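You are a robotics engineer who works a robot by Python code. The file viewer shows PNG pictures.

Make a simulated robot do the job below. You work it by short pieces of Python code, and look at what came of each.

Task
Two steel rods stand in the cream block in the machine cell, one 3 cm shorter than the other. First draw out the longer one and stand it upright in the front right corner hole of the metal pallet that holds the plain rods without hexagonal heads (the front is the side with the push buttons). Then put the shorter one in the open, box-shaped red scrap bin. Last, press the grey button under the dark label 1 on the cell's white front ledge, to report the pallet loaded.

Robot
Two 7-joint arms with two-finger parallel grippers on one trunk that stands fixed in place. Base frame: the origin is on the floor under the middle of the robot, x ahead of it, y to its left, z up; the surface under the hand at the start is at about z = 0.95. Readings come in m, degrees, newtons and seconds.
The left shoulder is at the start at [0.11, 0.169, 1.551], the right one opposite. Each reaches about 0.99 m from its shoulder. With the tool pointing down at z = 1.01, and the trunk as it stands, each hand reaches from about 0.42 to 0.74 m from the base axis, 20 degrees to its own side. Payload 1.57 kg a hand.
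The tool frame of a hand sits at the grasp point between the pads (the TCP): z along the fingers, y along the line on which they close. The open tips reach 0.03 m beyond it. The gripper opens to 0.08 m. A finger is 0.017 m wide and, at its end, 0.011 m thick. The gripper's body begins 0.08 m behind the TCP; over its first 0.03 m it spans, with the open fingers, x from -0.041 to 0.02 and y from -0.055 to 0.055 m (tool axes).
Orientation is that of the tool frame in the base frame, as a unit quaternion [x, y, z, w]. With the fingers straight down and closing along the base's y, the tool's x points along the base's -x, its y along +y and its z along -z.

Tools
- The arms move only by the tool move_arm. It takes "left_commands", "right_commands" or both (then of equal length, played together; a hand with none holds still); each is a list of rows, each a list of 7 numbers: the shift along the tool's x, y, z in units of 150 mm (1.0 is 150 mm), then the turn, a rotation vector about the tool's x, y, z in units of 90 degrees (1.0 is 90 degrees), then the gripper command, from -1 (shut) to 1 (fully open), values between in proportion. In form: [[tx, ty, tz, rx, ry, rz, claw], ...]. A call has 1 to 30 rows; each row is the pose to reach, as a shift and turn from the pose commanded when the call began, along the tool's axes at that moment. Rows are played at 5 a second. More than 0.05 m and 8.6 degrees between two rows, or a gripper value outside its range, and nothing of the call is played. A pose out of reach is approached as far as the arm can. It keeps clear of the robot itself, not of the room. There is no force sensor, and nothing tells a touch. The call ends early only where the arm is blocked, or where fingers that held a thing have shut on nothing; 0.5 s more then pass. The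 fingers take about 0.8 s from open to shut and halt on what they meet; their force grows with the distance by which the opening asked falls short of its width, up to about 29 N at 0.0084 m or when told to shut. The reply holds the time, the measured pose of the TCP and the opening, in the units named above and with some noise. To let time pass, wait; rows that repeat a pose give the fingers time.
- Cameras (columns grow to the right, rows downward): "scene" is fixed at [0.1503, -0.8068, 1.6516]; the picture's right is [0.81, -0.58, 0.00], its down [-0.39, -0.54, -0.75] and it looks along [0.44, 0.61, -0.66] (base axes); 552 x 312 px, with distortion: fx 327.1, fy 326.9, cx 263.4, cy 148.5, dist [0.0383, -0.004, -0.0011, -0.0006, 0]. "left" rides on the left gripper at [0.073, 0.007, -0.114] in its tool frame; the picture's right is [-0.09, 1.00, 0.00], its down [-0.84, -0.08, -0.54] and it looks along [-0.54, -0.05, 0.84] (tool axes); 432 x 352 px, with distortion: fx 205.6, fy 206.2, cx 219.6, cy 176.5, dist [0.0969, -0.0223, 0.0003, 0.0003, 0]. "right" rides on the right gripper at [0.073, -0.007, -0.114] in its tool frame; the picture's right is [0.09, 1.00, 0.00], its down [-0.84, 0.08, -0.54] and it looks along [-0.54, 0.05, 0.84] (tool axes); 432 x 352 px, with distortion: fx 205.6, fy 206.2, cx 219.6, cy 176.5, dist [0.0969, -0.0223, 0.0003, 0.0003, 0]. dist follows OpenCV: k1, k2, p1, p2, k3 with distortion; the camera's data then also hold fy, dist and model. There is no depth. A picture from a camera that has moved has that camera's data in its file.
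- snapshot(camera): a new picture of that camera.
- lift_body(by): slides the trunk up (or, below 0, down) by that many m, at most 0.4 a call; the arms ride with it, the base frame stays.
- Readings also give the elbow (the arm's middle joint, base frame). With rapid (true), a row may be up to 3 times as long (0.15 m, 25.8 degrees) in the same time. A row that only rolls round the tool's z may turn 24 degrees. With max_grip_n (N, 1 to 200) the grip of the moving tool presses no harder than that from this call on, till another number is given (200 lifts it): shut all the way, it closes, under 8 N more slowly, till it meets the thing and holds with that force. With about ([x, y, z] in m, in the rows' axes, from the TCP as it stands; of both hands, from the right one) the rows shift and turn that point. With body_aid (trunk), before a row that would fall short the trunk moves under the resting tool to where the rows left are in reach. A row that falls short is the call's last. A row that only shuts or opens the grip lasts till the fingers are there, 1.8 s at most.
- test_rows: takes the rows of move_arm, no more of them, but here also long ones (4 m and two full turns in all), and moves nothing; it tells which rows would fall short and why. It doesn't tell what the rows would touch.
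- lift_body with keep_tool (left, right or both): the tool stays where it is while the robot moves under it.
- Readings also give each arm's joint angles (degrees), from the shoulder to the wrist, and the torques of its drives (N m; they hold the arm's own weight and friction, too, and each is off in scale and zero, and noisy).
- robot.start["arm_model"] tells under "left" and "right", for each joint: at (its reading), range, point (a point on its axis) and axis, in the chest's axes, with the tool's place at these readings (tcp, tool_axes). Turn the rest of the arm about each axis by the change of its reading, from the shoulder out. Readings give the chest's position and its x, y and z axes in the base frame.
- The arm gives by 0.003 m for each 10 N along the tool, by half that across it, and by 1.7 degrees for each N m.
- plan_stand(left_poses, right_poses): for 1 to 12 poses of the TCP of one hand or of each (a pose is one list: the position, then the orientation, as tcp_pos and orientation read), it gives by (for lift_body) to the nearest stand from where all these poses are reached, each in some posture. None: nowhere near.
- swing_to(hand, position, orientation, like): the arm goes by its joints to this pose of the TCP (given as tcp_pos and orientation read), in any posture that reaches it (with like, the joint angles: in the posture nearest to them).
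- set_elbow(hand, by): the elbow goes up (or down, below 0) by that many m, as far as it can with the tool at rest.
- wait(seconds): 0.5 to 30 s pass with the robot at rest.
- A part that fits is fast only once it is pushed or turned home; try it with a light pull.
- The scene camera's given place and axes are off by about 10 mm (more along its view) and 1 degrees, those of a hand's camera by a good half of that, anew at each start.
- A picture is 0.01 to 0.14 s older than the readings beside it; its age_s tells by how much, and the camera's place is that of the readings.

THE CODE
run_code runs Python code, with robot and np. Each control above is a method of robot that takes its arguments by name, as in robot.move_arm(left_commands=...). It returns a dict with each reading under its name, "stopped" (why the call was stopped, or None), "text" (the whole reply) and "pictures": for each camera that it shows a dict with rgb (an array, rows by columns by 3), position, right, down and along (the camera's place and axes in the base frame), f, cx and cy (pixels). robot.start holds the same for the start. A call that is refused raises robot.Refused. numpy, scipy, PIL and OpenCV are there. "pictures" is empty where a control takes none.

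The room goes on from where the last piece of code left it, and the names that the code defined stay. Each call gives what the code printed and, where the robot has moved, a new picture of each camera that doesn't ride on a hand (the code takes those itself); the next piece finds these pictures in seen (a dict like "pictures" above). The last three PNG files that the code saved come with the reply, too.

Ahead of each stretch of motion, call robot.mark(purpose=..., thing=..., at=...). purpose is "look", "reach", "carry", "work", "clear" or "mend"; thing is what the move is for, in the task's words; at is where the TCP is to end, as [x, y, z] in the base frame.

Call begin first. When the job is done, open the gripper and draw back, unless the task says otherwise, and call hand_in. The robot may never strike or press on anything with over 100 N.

Request:
begin()

```text
The code runs in /workdir/runs/start0.
clock: 0.0
left_tcp_pos: [0.6716, 0.0389, 1.2874]
left_orientation: [0.0, 1.0, 0.0, 0.0]
left_grip_width: 0.08
left_joint angles: [19.8, 35.4, -20.9, 4.4, 12.4, -39.7, 27.0]
left_joint torques: [-0.28, 14.08, 2.19, 3.39, 0.08, 0.01, -0.01]
left_elbow: [0.4969, 0.1278, 1.5054]
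right_tcp_pos: [0.5332, -0.4735, 1.2862]
right_orientation: [0.0, 1.0, -0.001, -0.001]
right_grip_width: 0.0803
right_joint angles: [-21.2, 37.4, 34.9, 5.7, -23.7, -39.5, -58.9]
right_joint torques: [0.05, 6.64, -3.7, 2.51, 0.12, 0.01, -0.17]
right_elbow: [0.4322, -0.3094, 1.5065]
trunk travel left (down, up): [-0.865, 0.025]
chest position: [0.0045, -0.0014, 1.4662]
chest axes: [[1.0, 0.0, -0.0034], [0.0, 1.0, 0.0007], [0.0034, -0.0007, 1.0]]
at 0 s; pictures: scene
```

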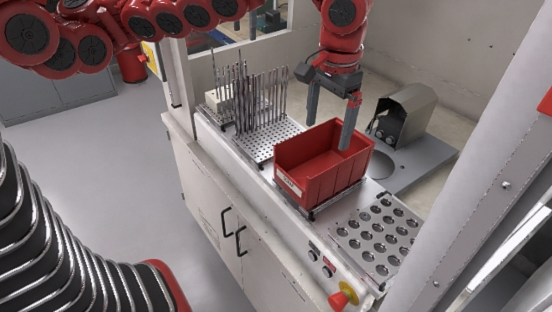

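```python
from PIL import Image
import cv2, json
print(robot.start.keys())
print(robot.start['arm_model'])
def save(p,name,scale=3,crop=None):
    im=Image.fromarray(p['rgb'])
    if crop: im=im.crop(crop)
    im=im.resize((int(im.width*scale),int(im.height*scale)),Image.BICUBIC); im.save(name)
S={}
for c in ['scene','left','right']:
    r=robot.snapshot(camera=c)
    S[c]=r['pictures'][c]
    print({k:v for k,v in S[c].items() if k!='rgb'})
    save(S[c],c+'.png',3)
print(r.keys())
print(r['text'])
```

```text
dict_keys(['stopped', 'text', 'clock', 'left_tcp_pos', 'left_orientation', 'left_grip_width', 'left_joint angles', 'left_joint torques', 'left_elbow', 'right_tcp_pos', 'right_orientation', 'right_grip_width', 'right_joint angles', 'right_joint torques', 'right_elbow', 'trunk travel left (down, up)', 'chest position', 'chest axes', 'pictures', 'arm_model'])
{'left': {'at': [19.83, 35.42, -20.91, 4.42, 12.35, -39.75, 26.96], 'range': [[-141.0, 141.0], [-24.0, 37.0], [-36.0, 36.0], [-17.0, 37.0], [-164.0, 164.0], [-39.0, 39.0], [-172.0, 172.0]], 'point': [[0.1048, 0.1704, 0.0858], [0.1878, 0.2, -0.0648], [0.2953, 0.217, -0.0332], [0.493, 0.1269, 0.0405], [0.5377, 0.1042, 0.0689], [0.6635, 0.0402, 0.0415], [0.6638, 0.0401, -0.0185]], 'axis': [[-0.0034, 0.0007, 1.0], [1.0175, -2.8222, 0.0053], [-0.5331, -0.1886, 1.9184], [-1.3949, -3.6734, -0.7488], [-0.7751, 0.3949, -0.4932], [-1.36, -2.674, -0.0034], [-0.0053, 0.0014, 1.0]], 'slides': [False, False, False, False, False, False, False], 'tcp': [0.6646, 0.0399, -0.1735], 'tool_axes': [[-1.0, 0.0, -0.0053], [0.0, 1.0, -0.0014], [0.0053, -0.0014, -1.0]]}, 'right': {'at': [-21.2, 37.39, 34.86, 5.7, -23.67, -39.53, -58.92], 'range': [[-141.0, 141.0], [-24.0, 37.0], [-36.0, 36.0], [-17.0, 37.0], [-164.0, 164.0], [-39.0, 39.0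], [-172.0, 172.0]], 'point': [[0.1048, -0.1684, 0.086], [0.1897, -0.1357, -0.0596], [0.2919, -0.1313, -0.0197], [0.4243, -0.3075, 0.042], [0.4502, -0.3508, 0.0697], [0.5232, -0.4717, 0.041], [0.5235, -0.4717, -0.019]], 'axis': [[0.0034, -0.0007, -1.0], [1.085, -2.7969, 0.0055], [0.7097, 0.2717, -1.85], [-2.7335, -2.55, -1.4231], [0.4506, -0.7518, 0.4814], [-2.5694, -1.5486, -0.013], [0.0055, -0.0007, -1.0]], 'slides': [False, False, False, False, False, False, False], 'tcp': [0.5244, -0.4718, -0.174], 'tool_axes': [[-1.0, 0.0, -0.0055], [0.0, 1.0, -0.0007], [0.0055, -0.0007, -1.0]]}}
{'position': array([ 0.1503, -0.8068,  1.6516]), 'right': array([ 0.8132, -0.582 ,  0.    ]), 'down': array([-0.3861, -0.5395, -0.7482]), 'along': array([ 0.4355,  0.6085, -0.6634]), 'f': 327.1, 'cx': 263.4, 'cy': 148.5, 'fy': 326.9, 'dist': array([ 0.0383, -0.004 , -0.0011, -0.0006,  0.    ]), 'model': 'radial', 'age_s': 0.097}
{'position': array([0.6015, 0.0449, 1.402 ]), 'right': array([9.220e-02, 9.957e-01, 4.000e-04]), 'down': array([ 0.8372, -0.0778,  0.5413]), 'along': array([ 0.539 , -0.0496, -0.8409]), 'f': 205.6, 'cx': 219.6, 'cy': 176.5, 'fy': 206.2, 'dist': array([ 0.0969, -0.0223,  0.0003,  0.0003,  0.    ]), 'model': 'radial', 'age_s': 0.035}
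{'position': array([ 0.4598, -0.4819,  1.4027]), 'right': array([-9.200e-02,  9.958e-01,  3.000e-04]), 'down': array([0.8363, 0.077 , 0.5428]), 'along': array([ 0.5404,  0.0502, -0.8398]), 'f': 205.6, 'cx': 219.6, 'cy': 176.5, 'fy': 206.2, 'dist': array([ 0.0969, -0.0223,  0.0003,  0.0003,  0.    ]), 'model': 'radial', 'age_s': 0.024}
dict_keys(['stopped', 'text', 'taken', 'pictures'])
taken
at 0 s; pictures: scene.png, left.png, right.png
```

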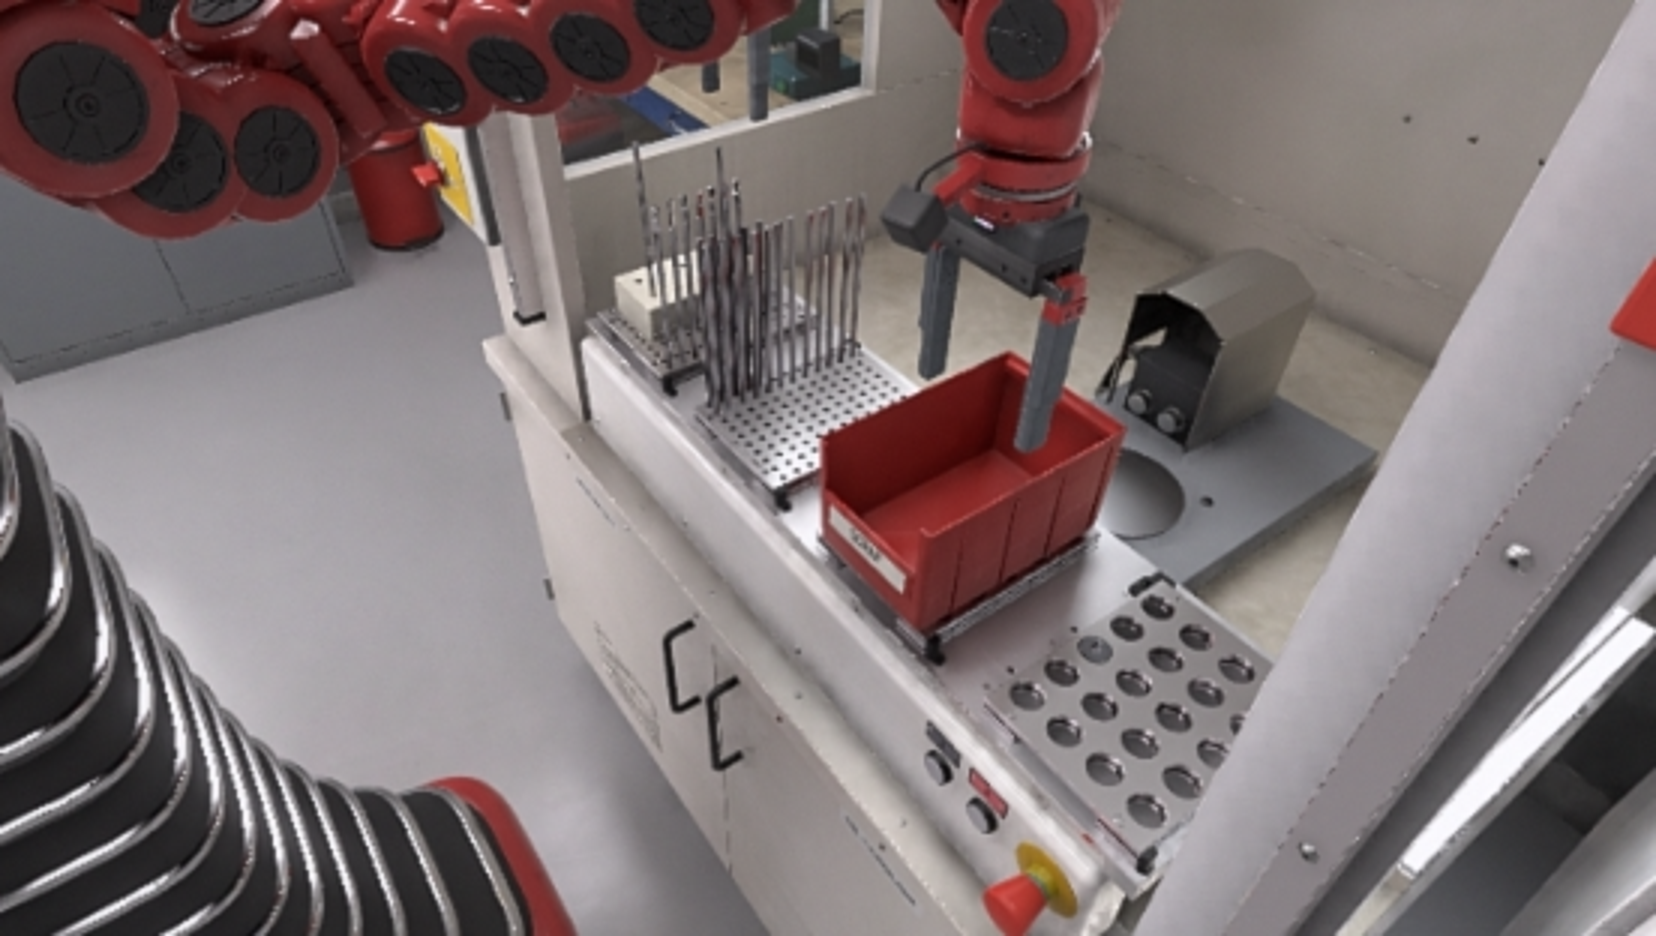

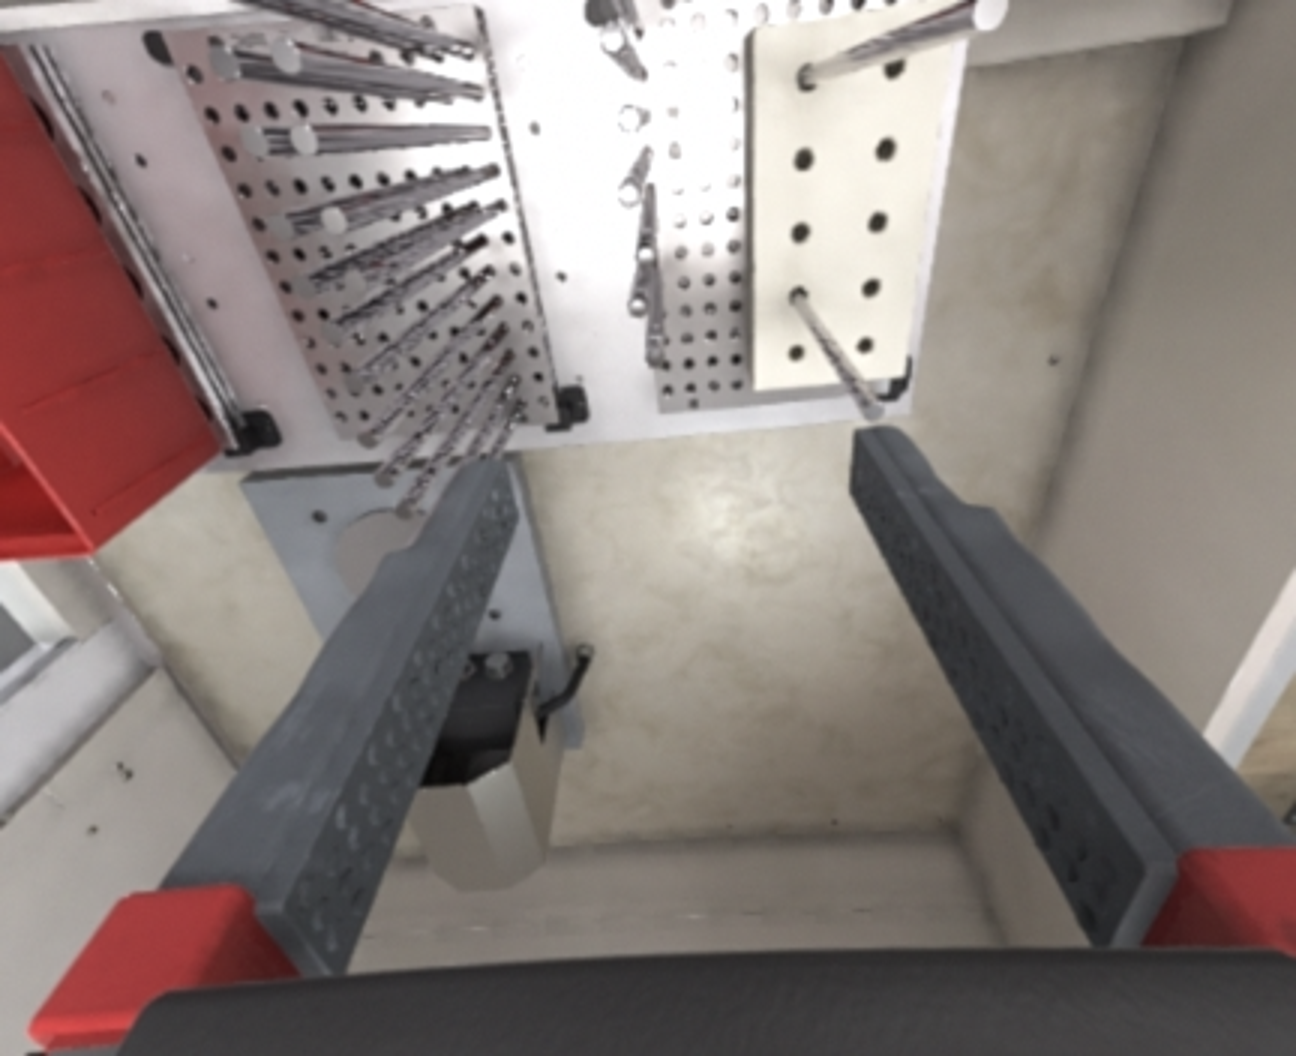

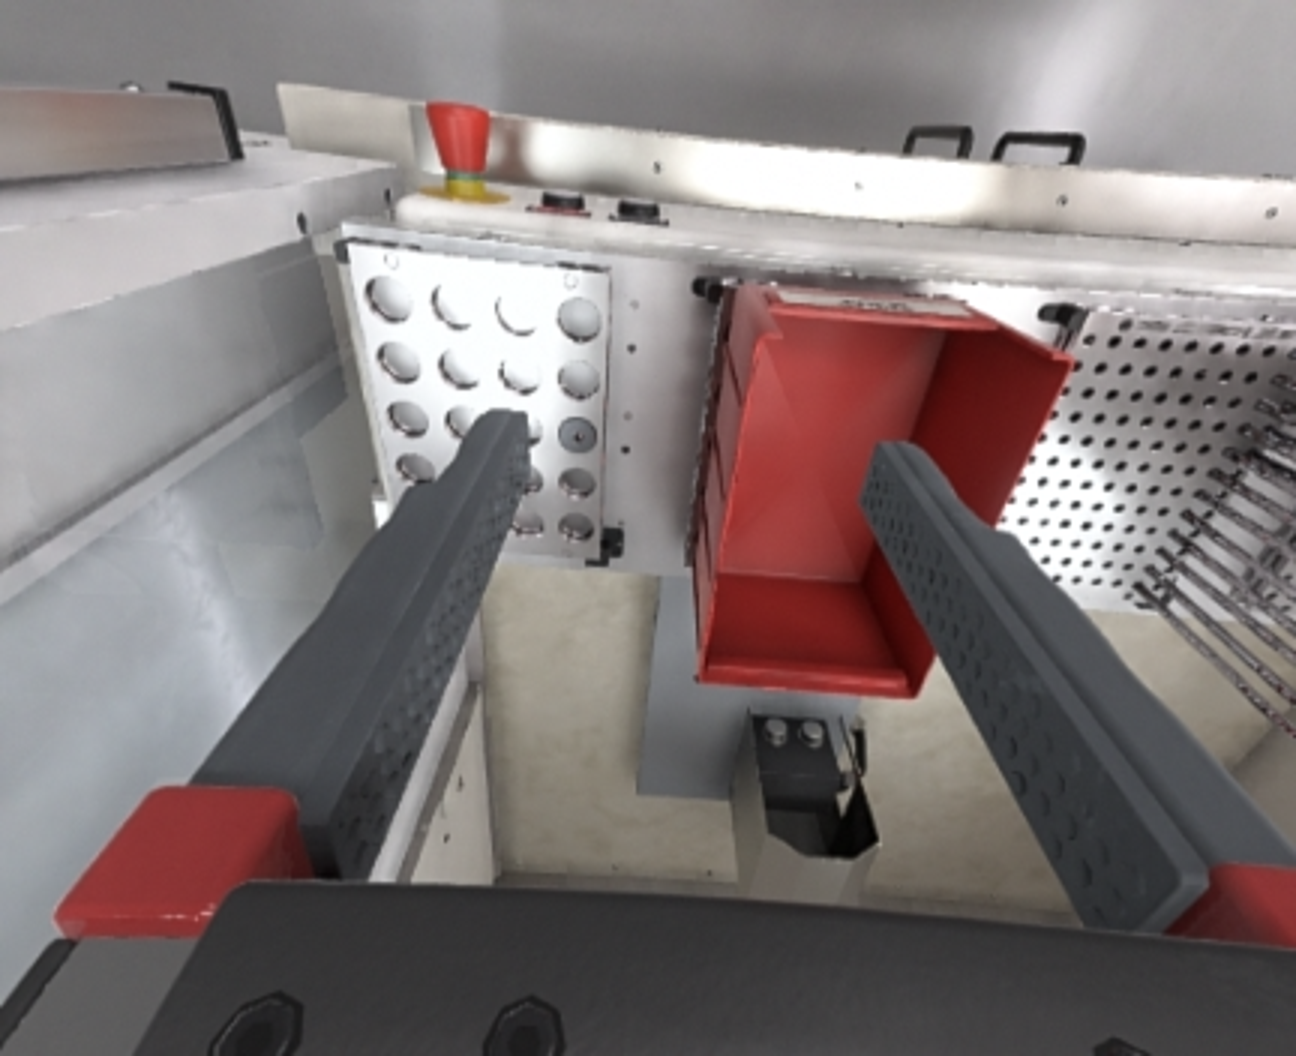

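```python
from scipy.spatial.transform import Rotation as Rot
from PIL import ImageDraw
def K(p): return np.array([[p['f'],0,p['cx']],[0,p['fy'],p['cy']],[0,0,1.]])
def Rc(p):
    M=np.array([p['right'],p['down'],p['along']]).T
    U,_,Vt=np.linalg.svd(M); return U@Vt
def ray(p,uv):
    n=cv2.undistortPoints(np.array([[uv]],float),K(p),np.array(p['dist'],float)).ravel()
    d=Rc(p)@np.array([n[0],n[1],1]); return np.array(p['position']),d/np.linalg.norm(d)
def proj(p,X):
    X=np.atleast_2d(np.array(X,float)); Y=(X-p['position'])@Rc(p)
    return cv2.projectPoints(Y,np.zeros(3),np.zeros(3),K(p),np.array(p['dist'],float))[0].reshape(-1,2)
def onz(p,uv,z):
    o,d=ray(p,uv); return o+d*(z-o[2])/d[2]
def tri(obs):
    A=np.zeros((3,3));b=np.zeros(3)
    rs=[ray(p,uv) for p,uv in obs]
    for o,d in rs:
        M=np.eye(3)-np.outer(d,d);A+=M;b+=M@o
    X=np.linalg.solve(A,b)
    return X,[np.linalg.norm(np.cross(X-o,d)) for o,d in rs]
def zoom(p,name,crop,scale=8,pts=None,step=10):
    rgb=p['rgb'] if isinstance(p,dict) else p
    x0,y0,x1,y1=crop
    im=Image.fromarray(np.clip(rgb,0,255).astype(np.uint8)).crop(crop).resize(((x1-x0)*scale,(y1-y0)*scale),Image.BICUBIC)
    d=ImageDraw.Draw(im)
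    for x in range((x0+step-1)//step*step,x1,step):
        X=(x-x0+.5)*scale; d.line([X,0,X,8],fill=(0,255,0)); d.text((X+2,8),str(x),fill=(0,200,0))
    for y in range((y0+step-1)//step*step,y1,step):
        Y=(y-y0+.5)*scale; d.line([0,Y,8,Y],fill=(0,255,0)); d.text((10,Y-5),str(y),fill=(0,200,0))
    if pts is not None:
        for u,v in pts:
            X=(u-x0+.5)*scale;Y=(v-y0+.5)*scale
            d.line([X-4,Y,X+4,Y],fill=(0,255,255));d.line([X,Y-4,X,Y+4],fill=(0,255,255))
    im.save(name)
def avg(c,n=8):
    ps=[robot.snapshot(camera=c)['pictures'][c] for i in range(n)]
    p=dict(ps[-1]); p['rgb']=np.mean([q['rgb'].astype(float) for q in ps],0).round().astype(np.uint8)
    for k in ['position','right','down','along']: p[k]=np.mean([q[k] for q in ps],0)
    return p
np.set_printoptions(precision=4,suppress=True)
S0={c:avg(c) for c in ['scene','left','right']}
for c in S0: print(S0[c]['position'],S0[c]['along'], np.std(S0[c]['rgb'].astype(float)-S[c]['rgb']))
zoom(S0['scene'],'a.png',(185,35,315,180),8)
zoom(S0['left'],'b.png',(190,0,350,150),8)
zoom(S0['right'],'c.png',(320,85,432,250),8)
```

```text
[ 0.1503 -0.8068  1.6516] [ 0.4355  0.6085 -0.6634] 0.8636212874352277
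[0.6015 0.0449 1.402 ] [ 0.539  -0.0496 -0.8409] 2.134866378121671
[ 0.4598 -0.4819  1.4027] [ 0.5404  0.0502 -0.8398] 1.4051344724407604
at 0 s; pictures: a.png, b.png, c.png
```

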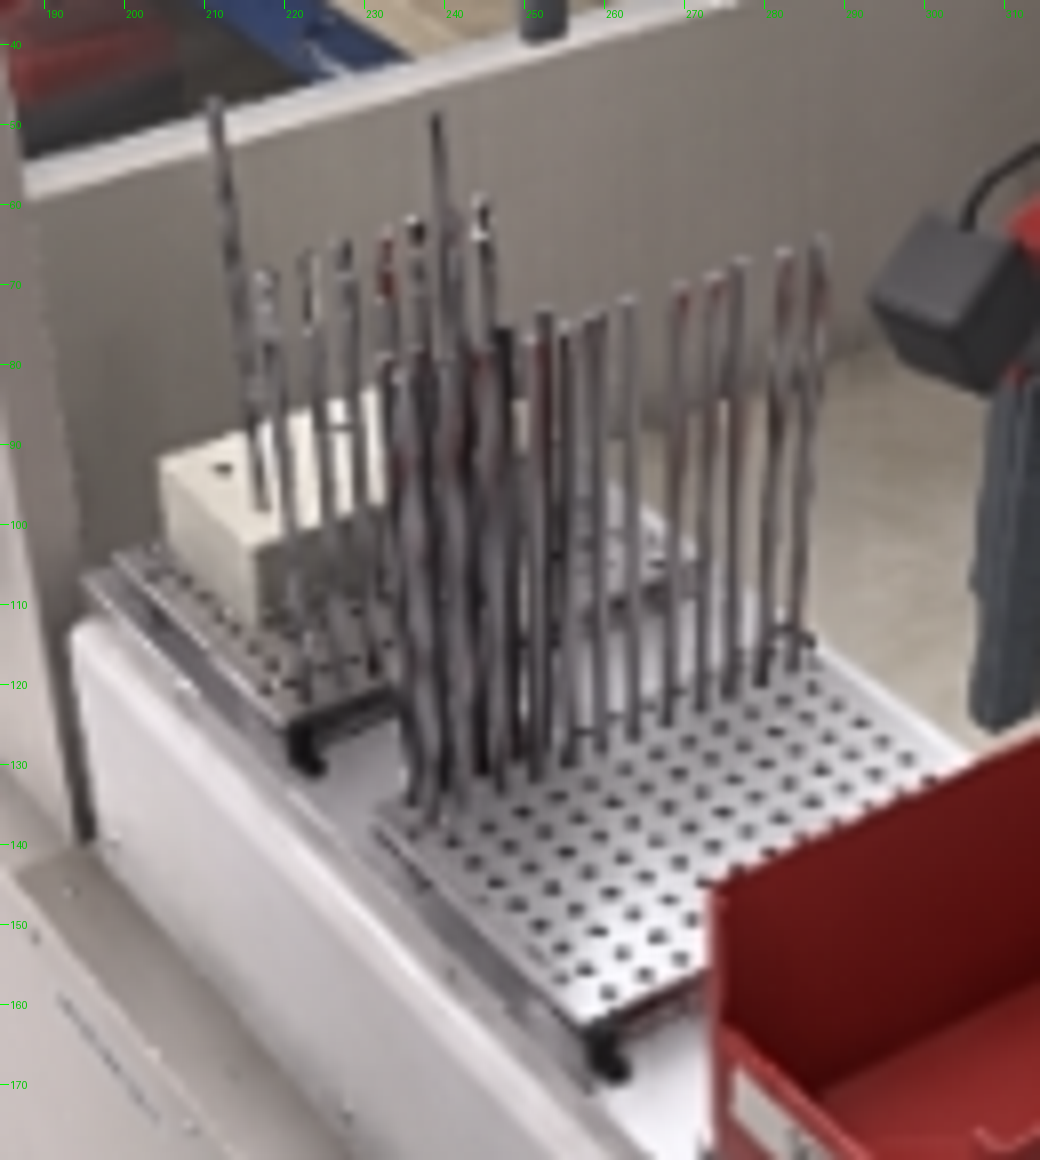

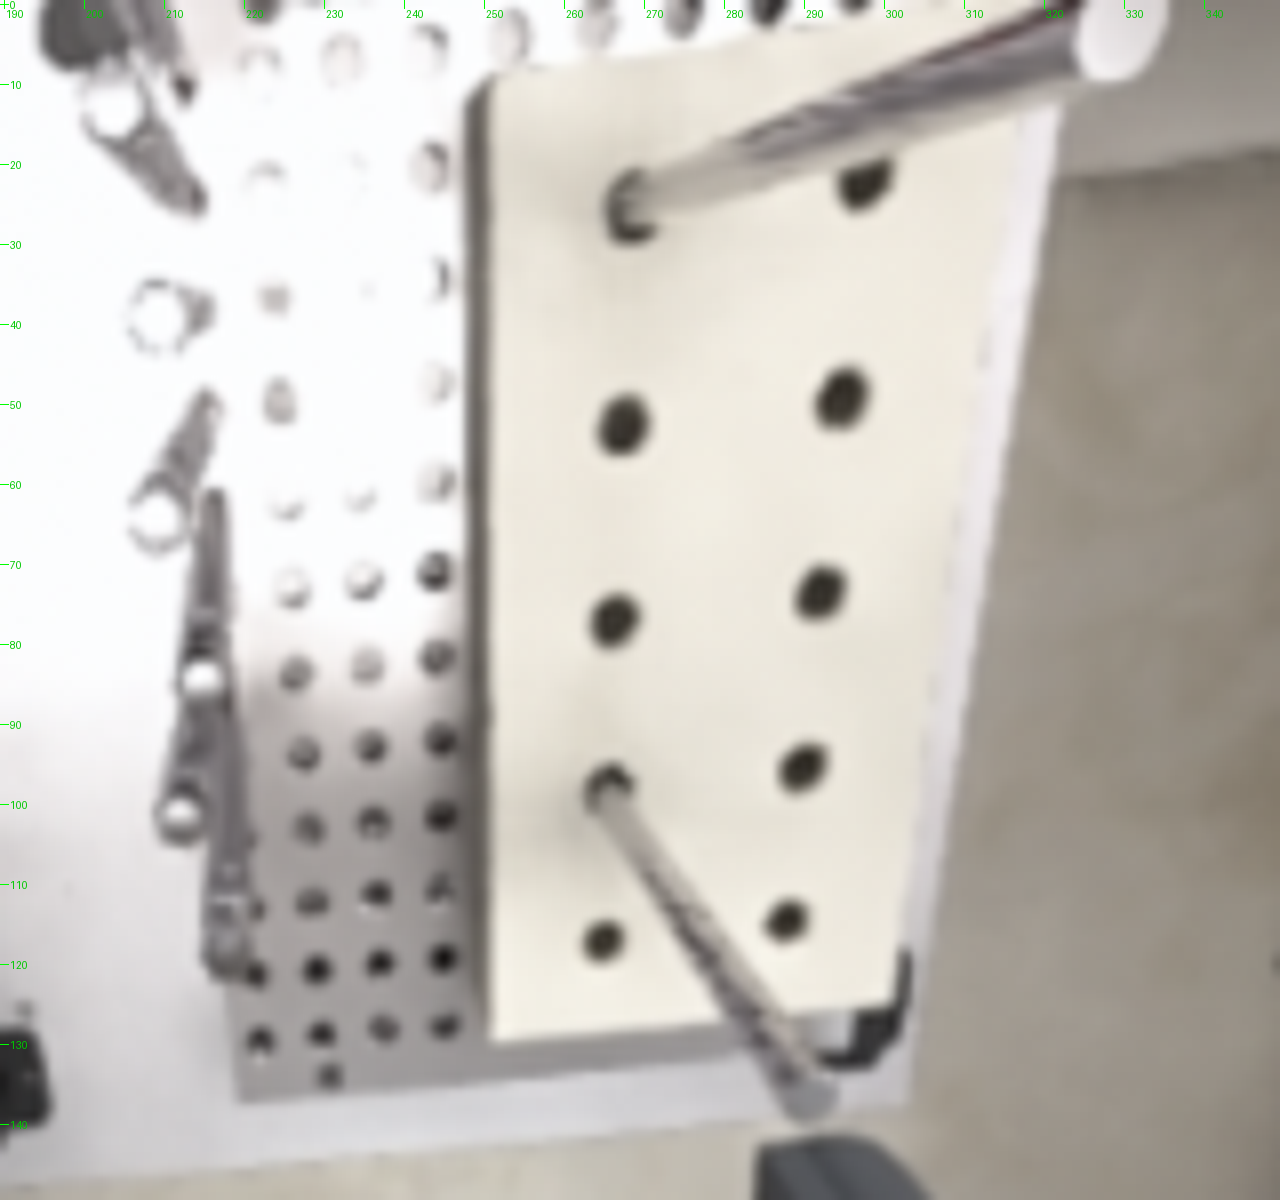

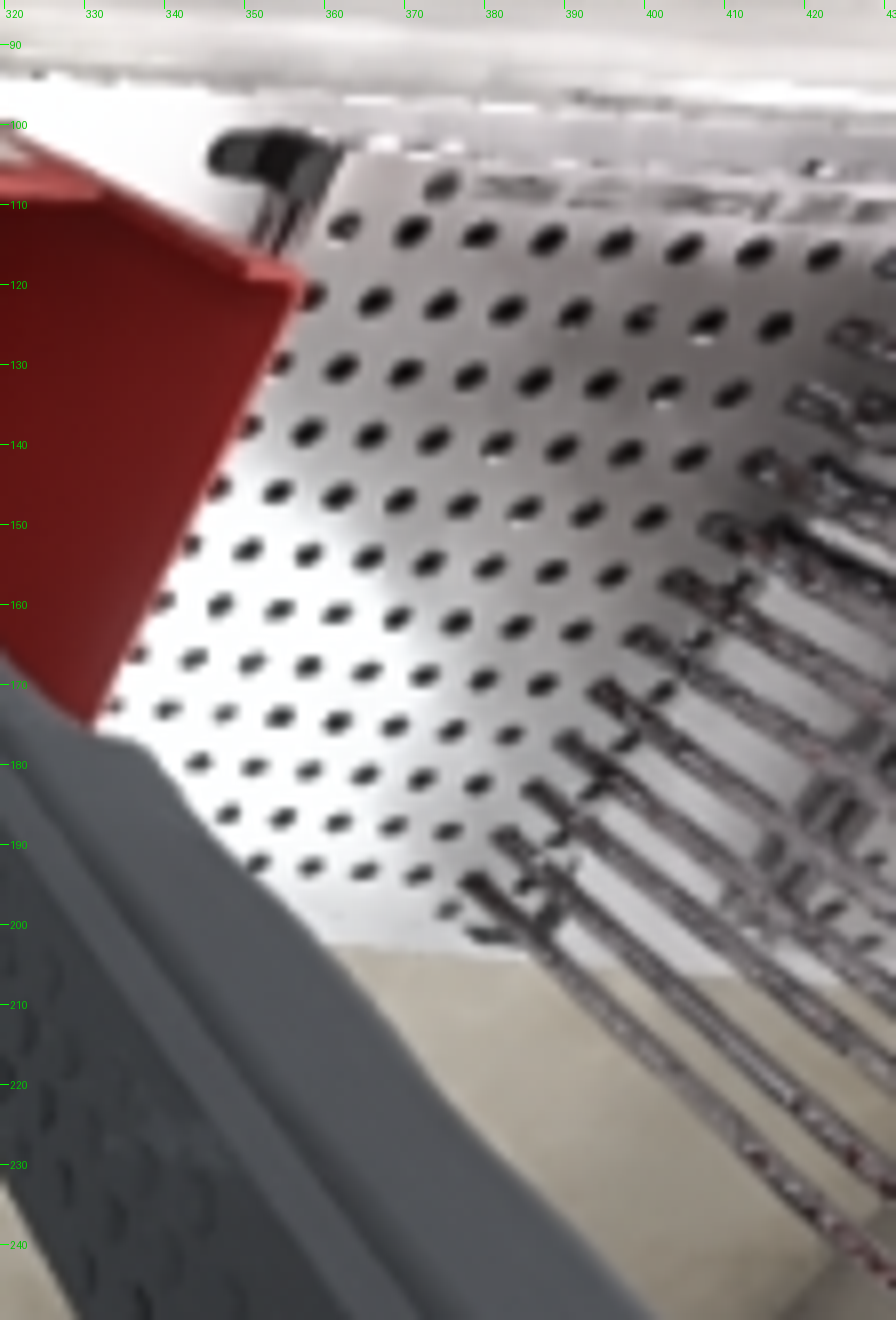

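```python
sc,L,R=S0['scene'],S0['left'],S0['right']
print('A top',tri([(sc,(211.2,46.8)),(L,(329.5,3.5))]))
print('A base',tri([(sc,(217.3,98)),(L,(268.3,25.3))]))
print('hole',tri([(sc,(212.3,93)),(L,(297.5,22))]))
print('B top',tri([(sc,(238.8,48.7)),(L,(290.5,136.5))]))
print('target',tri([(sc,(260.5,158.5)),(R,(362.5,112.7))]))
zoom(L,'a.png',(35,0,205,175),7)
zoom(sc,'b.png',(290,220,380,312),10)
zoom(R,'c.png',(130,25,240,95),10)
```

```text
A top (array([0.597 , 0.1232, 1.1934]), [np.float64(0.009155062047056005), np.float64(0.00915506204705602)])
A base (array([0.598 , 0.1175, 0.9996]), [np.float64(0.006450056897057098), np.float64(0.0064500568970573165)])
hole (array([0.6   , 0.1604, 0.9987]), [np.float64(0.007522436373850504), np.float64(0.007522436373850665)])
B top (array([0.7104, 0.1244, 1.1539]), [np.float64(0.0011541726543285828), np.float64(0.0011541726543286433)])
target (array([ 0.5642, -0.1962,  0.9674]), [np.float64(0.01275000279819032), np.float64(0.012750002798190264)])
at 0 s; pictures: a.png, b.png, c.png
```

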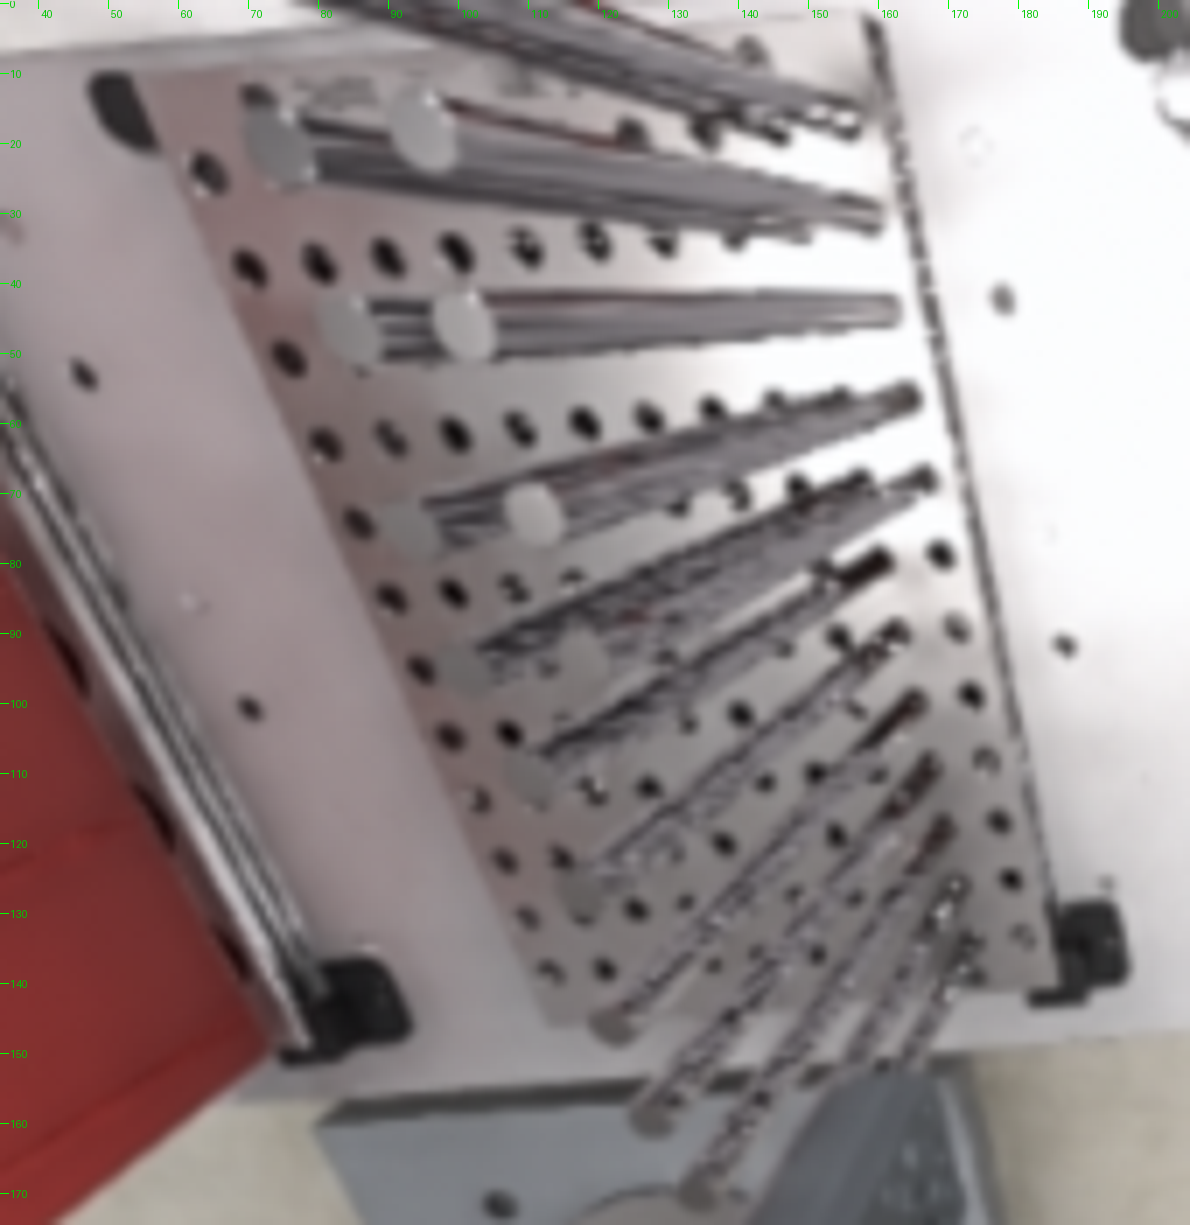

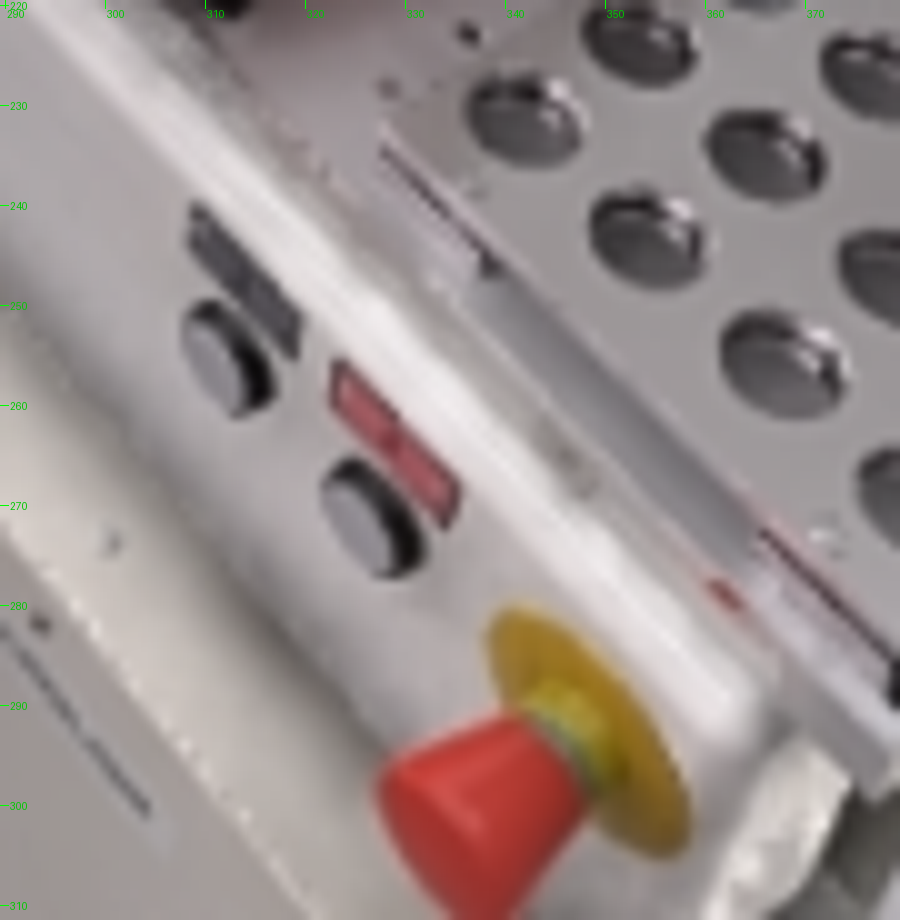

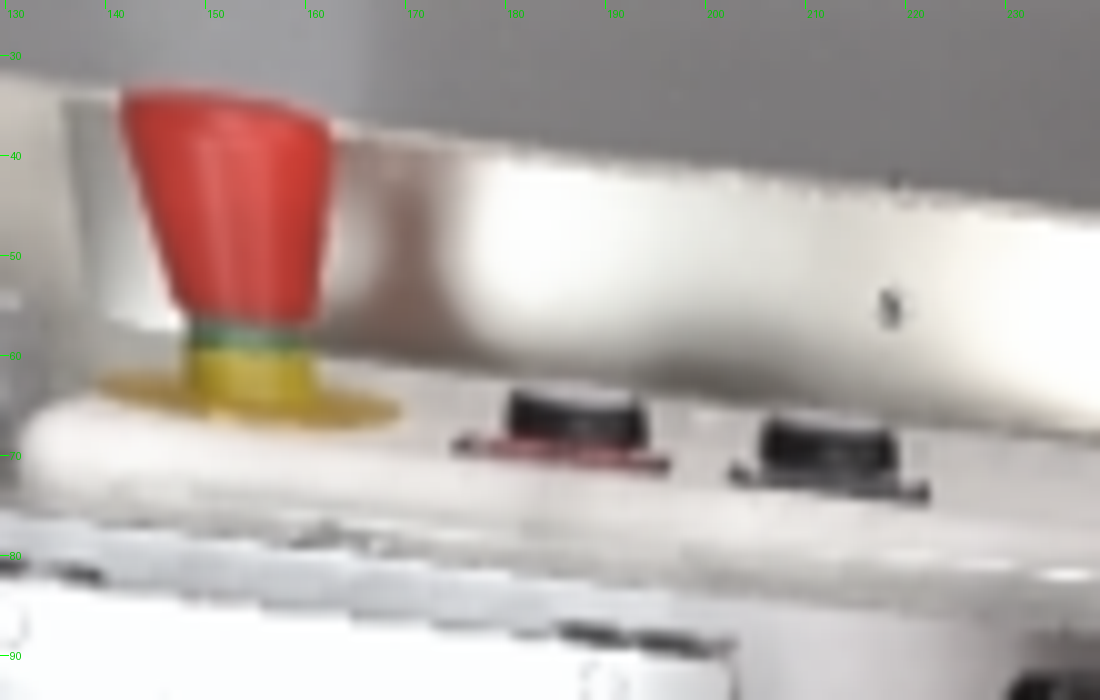

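```python
from scipy.optimize import least_squares
from scipy import ndimage as ndi
def gray(p): return p['rgb'].astype(float).mean(2)
def und(p,uv): return cv2.undistortPoints(np.array(uv,float).reshape(-1,1,2),K(p),np.array(p['dist'],float)).reshape(-1,2)
def dis(p,n): 
    n=np.array(n,float).reshape(-1,2)
    return cv2.projectPoints(np.c_[n,np.ones(len(n))],np.zeros(3),np.zeros(3),K(p),np.array(p['dist'],float))[0].reshape(-1,2)
def blob(g,uv,r):
    u,v=uv
    for it in range(4):
        x0,y0=int(round(u)),int(round(v)); R_=int(np.ceil(r))+2
        if x0-R_<0 or y0-R_<0 or x0+R_>=g.shape[1] or y0+R_>=g.shape[0]: return None
        yy,xx=np.mgrid[y0-R_:y0+R_+1,x0-R_:x0+R_+1]; w=g[yy,xx]
        d=np.hypot(xx-u,yy-v); ring=(d>r)&(d<=r+1.0)
        bg=np.median(w[ring]); sd=np.std(w[ring])
        a=np.clip(bg-w,0,None)*(d<=r); c=a.max()
        if c<8: return None
        a=np.clip(a-0.2*c,0,0.5*c)
        u,v=(a*xx).sum()/a.sum(),(a*yy).sum()/a.sum()
    return np.array([u,v]),c/bg,sd/c
def grid_detect(p,seeds,r,ni=12,nj=10,cmin=0.45,smax=0.12,tol=0.8):
    g=gray(p)
    ij=np.array([s[0] for s in seeds],float); n=und(p,[s[1] for s in seeds])
    allij=np.array([(i,j) for i in range(ni) for j in range(nj)],float)
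    for it in range(4):
        H,_=cv2.findHomography(ij,n,0)
        pr=dis(p,cv2.perspectiveTransform(allij[None],H)[0])
        out={}
        for k,uv in zip(allij,pr):
            b=blob(g,uv,r)
            if b is not None and b[1]>cmin and b[2]<smax and np.linalg.norm(b[0]-uv)<(1.5 if it<2 else tol): out[(int(k[0]),int(k[1]))]=b[0]
        ij=np.array(list(out.keys()),float); n=und(p,list(out.values()))
    H,_=cv2.findHomography(ij,n,0)
    e=dis(p,cv2.perspectiveTransform(ij[None],H)[0])-np.array(list(out.values()))
    print(len(out),'holes rms',e.std(0))
    return out
gR=grid_detect(R,[((0,0),(362.5,112.7)),((0,7),(422.3,116.6)),((11,7),(371.8,193.8)),((11,4),(351.8,192.3)),((8,1),(340.3,173.2))],3.2)
gL=grid_detect(L,[((0,0),(64.3,24.3)),((11,0),(113.3,138.3)),((10,9),(178.9,125)),((5,9),(168.8,78.7)),((1,3),(99.5,35.7))],4)
gS=grid_detect(sc,[((0,0),(260.5,158.5)),((2,0),(269.7,154.3)),((0,6),(243.8,142.3)),((11,8),(283.5,118.3)),((11,7),(286,120.3)),((11,3),(298,129.4))],2.0,cmin=0.3,smax=0.25)
zoom(sc,'a.png',(225,105,315,175),12,pts=gS.values())
zoom(L,'b.png',(35,0,205,175),6,pts=gL.values())
zoom(R,'c.png',(320,85,432,210),8,pts=gR.values())
```

```text
66 holes rms [0.0727 0.0718]
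26 holes rms [0.1423 0.1416]
57 holes rms [0.0966 0.094 ]
at 0 s; pictures: a.png, b.png, c.png
```

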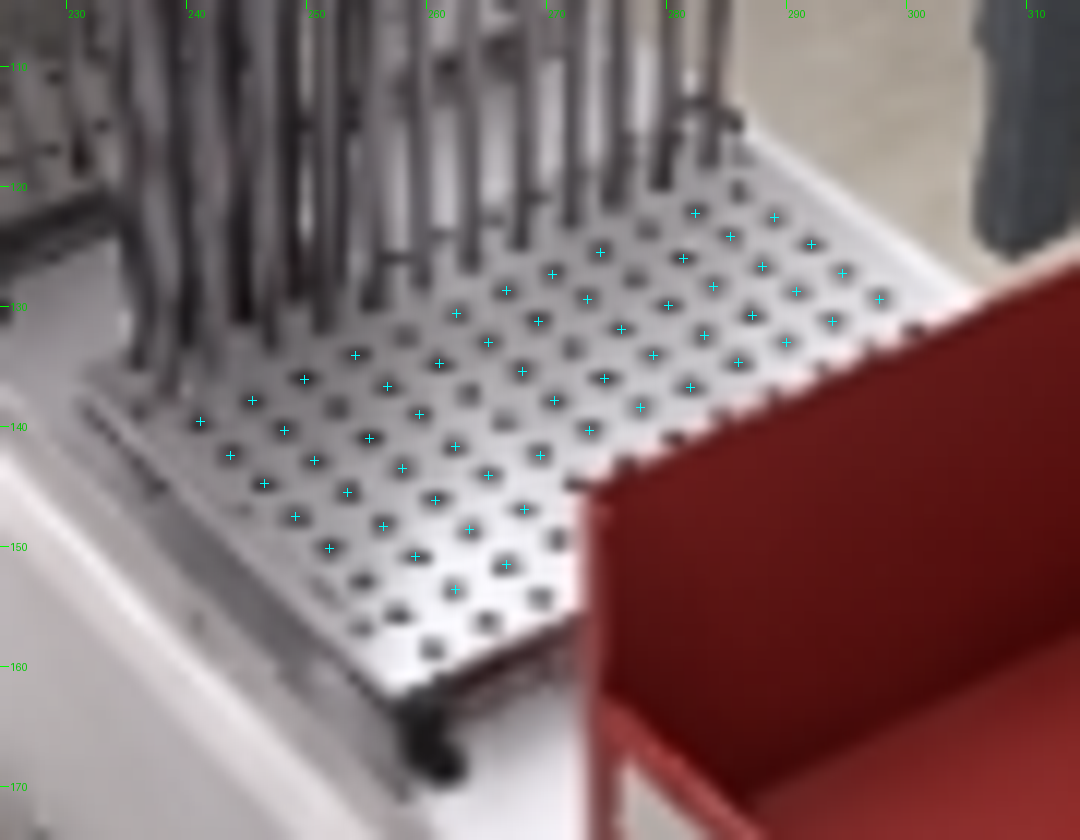

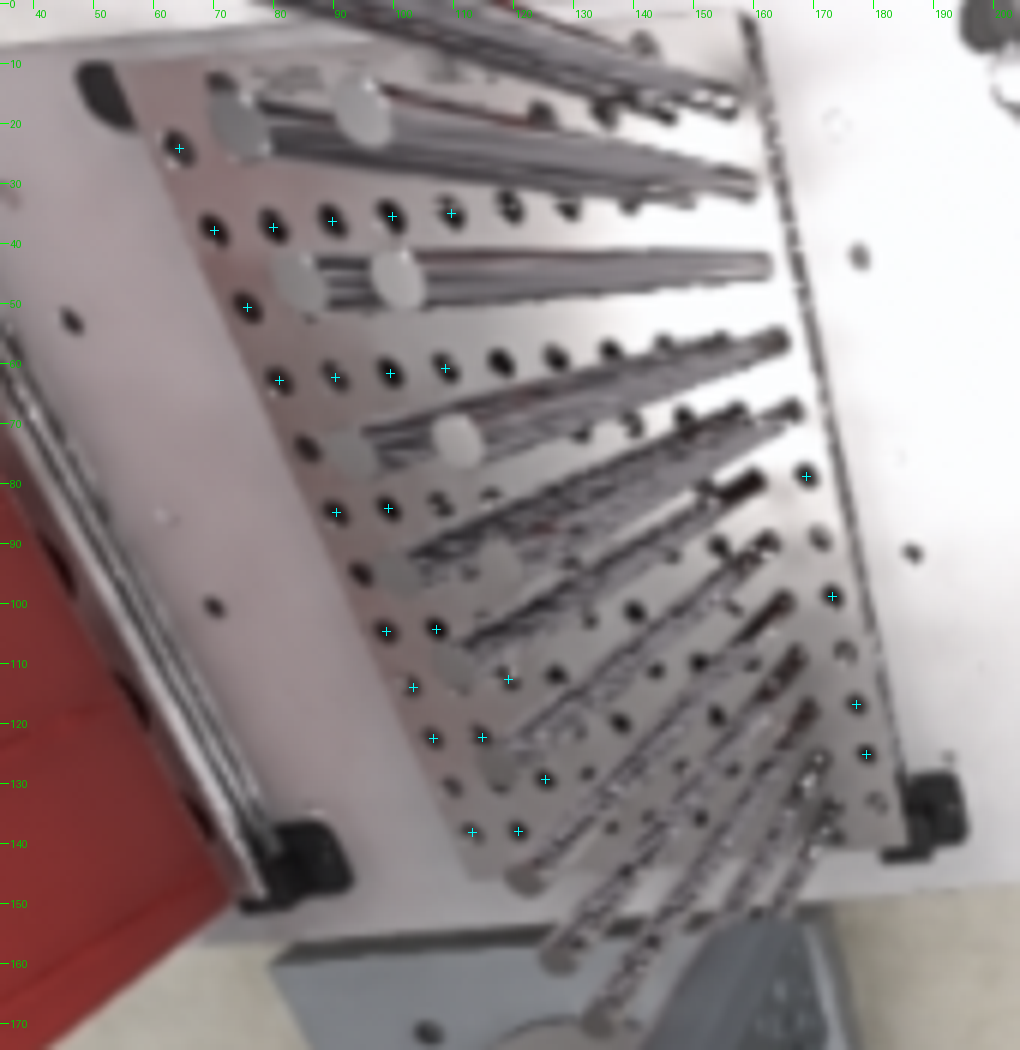

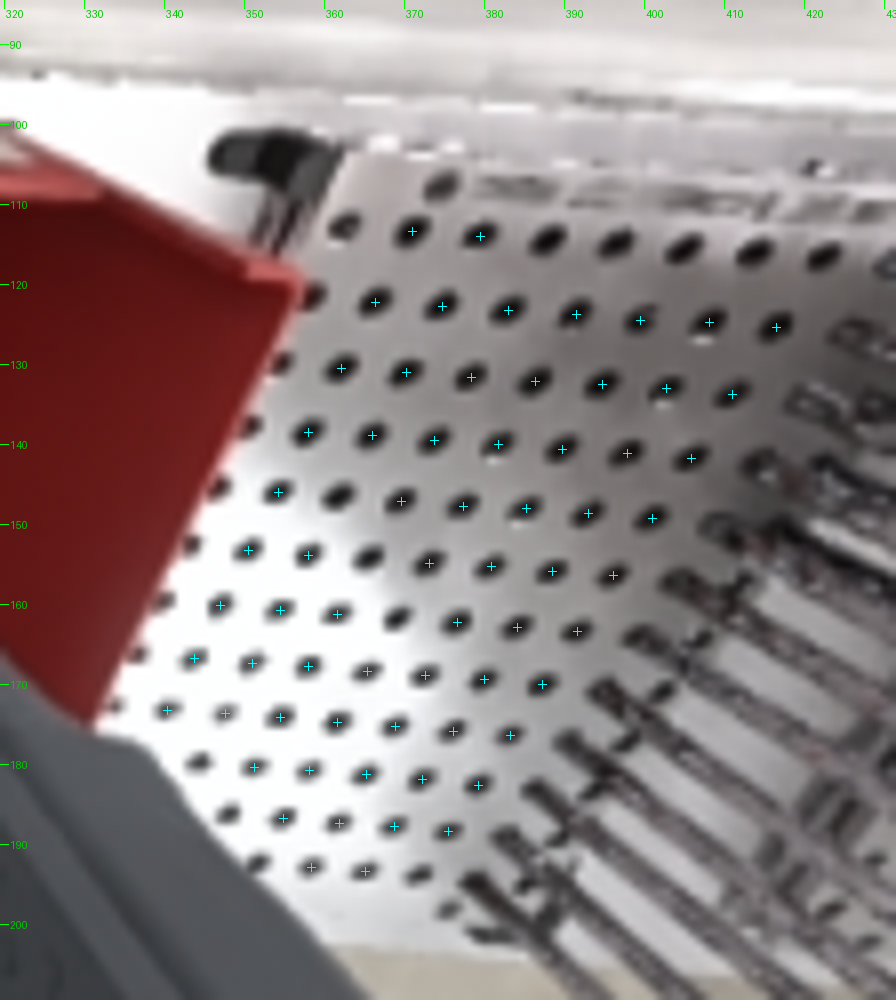

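```python
def corr(p,d):
    q=dict(p); R0=Rc(p); R1=R0@Rot.from_rotvec(d[3:6]).as_matrix()
    q['position']=np.array(p['position'])+R0@d[:3]; q['right'],q['down'],q['along']=R1.T
    return q
def gpts(g,ij):
    ij=np.array(ij,float).reshape(-1,2); c,s=np.cos(g[3]),np.sin(g[3])
    a=ij[:,0]*g[4]; b=ij[:,1]*g[5]
    return np.c_[g[0]+c*a-s*b,g[1]+s*a+c*b,np.full(len(a),g[2])]
free={'Atop':[('s',(211.2,46.8)),('l',(329.5,3.5))],'Abase':[('s',(217.3,98)),('l',(268.3,25.3))],'h':[('s',(212.3,93)),('l',(297.5,22))],'Btop':[('s',(238.8,48.7)),('l',(290.5,136.5))],
 'btn1':[('s',(310.7,256)),('r',(212.3,66.2))],'btn2':[('s',(325.2,271.8)),('r',(187,63.5))],
 'washer':[('s',(364.8,215.8)),('r',(192,145))]}
names=list(free)
def cams(x): return {'s':corr(sc,x[0:6]),'l':corr(L,x[6:12]),'r':corr(R,x[12:18])}
def res(x):
    C=cams(x); g=x[18:24]; r=[]
    for c,G in (('s',gS),('l',gL),('r',gR)):
        r.append(((proj(C[c],gpts(g,list(G.keys())))-np.array(list(G.values())))/0.15).ravel())
    for k,n in enumerate(names):
        X=x[24+3*k:27+3*k]
        for c,uv in free[n]: r.append((proj(C[c],X)[0]-uv)/0.7)
    r+= [x[0:3]/np.array([.007,.007,.012]),x[3:6]/np.radians(.7),x[6:9]/.004,x[9:12]/np.radians(.45),x[12:15]/.004,x[15:18]/np.radians(.45)]
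    return np.concatenate(r)
C0=cams(np.zeros(18))
x0=np.r_[np.zeros(18),.564,-.19,.96,0,.018,.018,np.concatenate([tri([(C0[c],uv) for c,uv in free[n]])[0] for n in names])]
sol=least_squares(res,x0,x_scale=0.01); x=sol.x
sd=np.sqrt(np.diag(np.linalg.inv(sol.jac.T@sol.jac)))
print(2*sol.cost,len(sol.fun))
for i in range(3): print(x[6*i:6*i+3],np.degrees(x[6*i+3:6*i+6]))
print('grid',x[18:24],sd[18:24])
for k,n in enumerate(names): print(n,x[24+3*k:27+3*k],sd[24+3*k:27+3*k])
print(sol.fun[-46:])
C=cams(x); xba0=x.copy()
zoom(L,'a.png',(0,130,216,352),6)
zoom(L,'b.png',(250,130,432,352),6)
zoom(sc,'c.png',(260,105,400,235),8)
```

```text
137.46081392026198 344
[-0.0069 -0.0032 -0.0119] [ 0.8504 -0.1239 -0.5259]
[-0.001  -0.0026 -0.0004] [-0.1782 -0.1003 -0.0054]
[-0.0007  0.0034  0.0029] [-0.2294 -0.5756 -0.1612]
grid [ 0.5646 -0.1978  0.9814  0.0017  0.0172  0.016 ] [0.0029 0.0029 0.005  0.0044 0.0002 0.0001]
Atop [0.5891 0.1169 1.2193] [0.0033 0.0046 0.0044]
Abase [0.5918 0.1137 1.0288] [0.0034 0.0047 0.0058]
h [0.5929 0.1538 1.0291] [0.0035 0.0052 0.006 ]
Btop [0.6912 0.1116 1.1902] [0.0041 0.0047 0.0047]
btn1 [ 0.5159 -0.4986  0.8861] [0.0032 0.0037 0.0071]
btn2 [ 0.516  -0.5532  0.8877] [0.0032 0.004  0.0067]
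washer [ 0.6603 -0.53    0.9819] [0.0043 0.0039 0.0065]
[-0.3293 -0.054  -0.0281  0.037   0.2064  0.0055  0.0326 -0.053   0.0635
  0.0049  0.0098 -0.0149  0.6265 -0.2064  0.0612 -0.1861  0.0006  0.
  0.0004 -0.0003  0.1078 -0.0083  0.0658 -0.0614  0.2236 -0.0926  0.1118
 -0.181  -0.9883 -0.4526 -0.9894  1.2148 -0.1771 -0.7513 -0.2454 -0.6545
 -0.0918 -0.396  -0.2229 -0.0119 -0.1817  0.8598  0.7166 -0.5098 -1.2792
 -0.3581]
at 0 s; pictures: a.png, b.png, c.png
```

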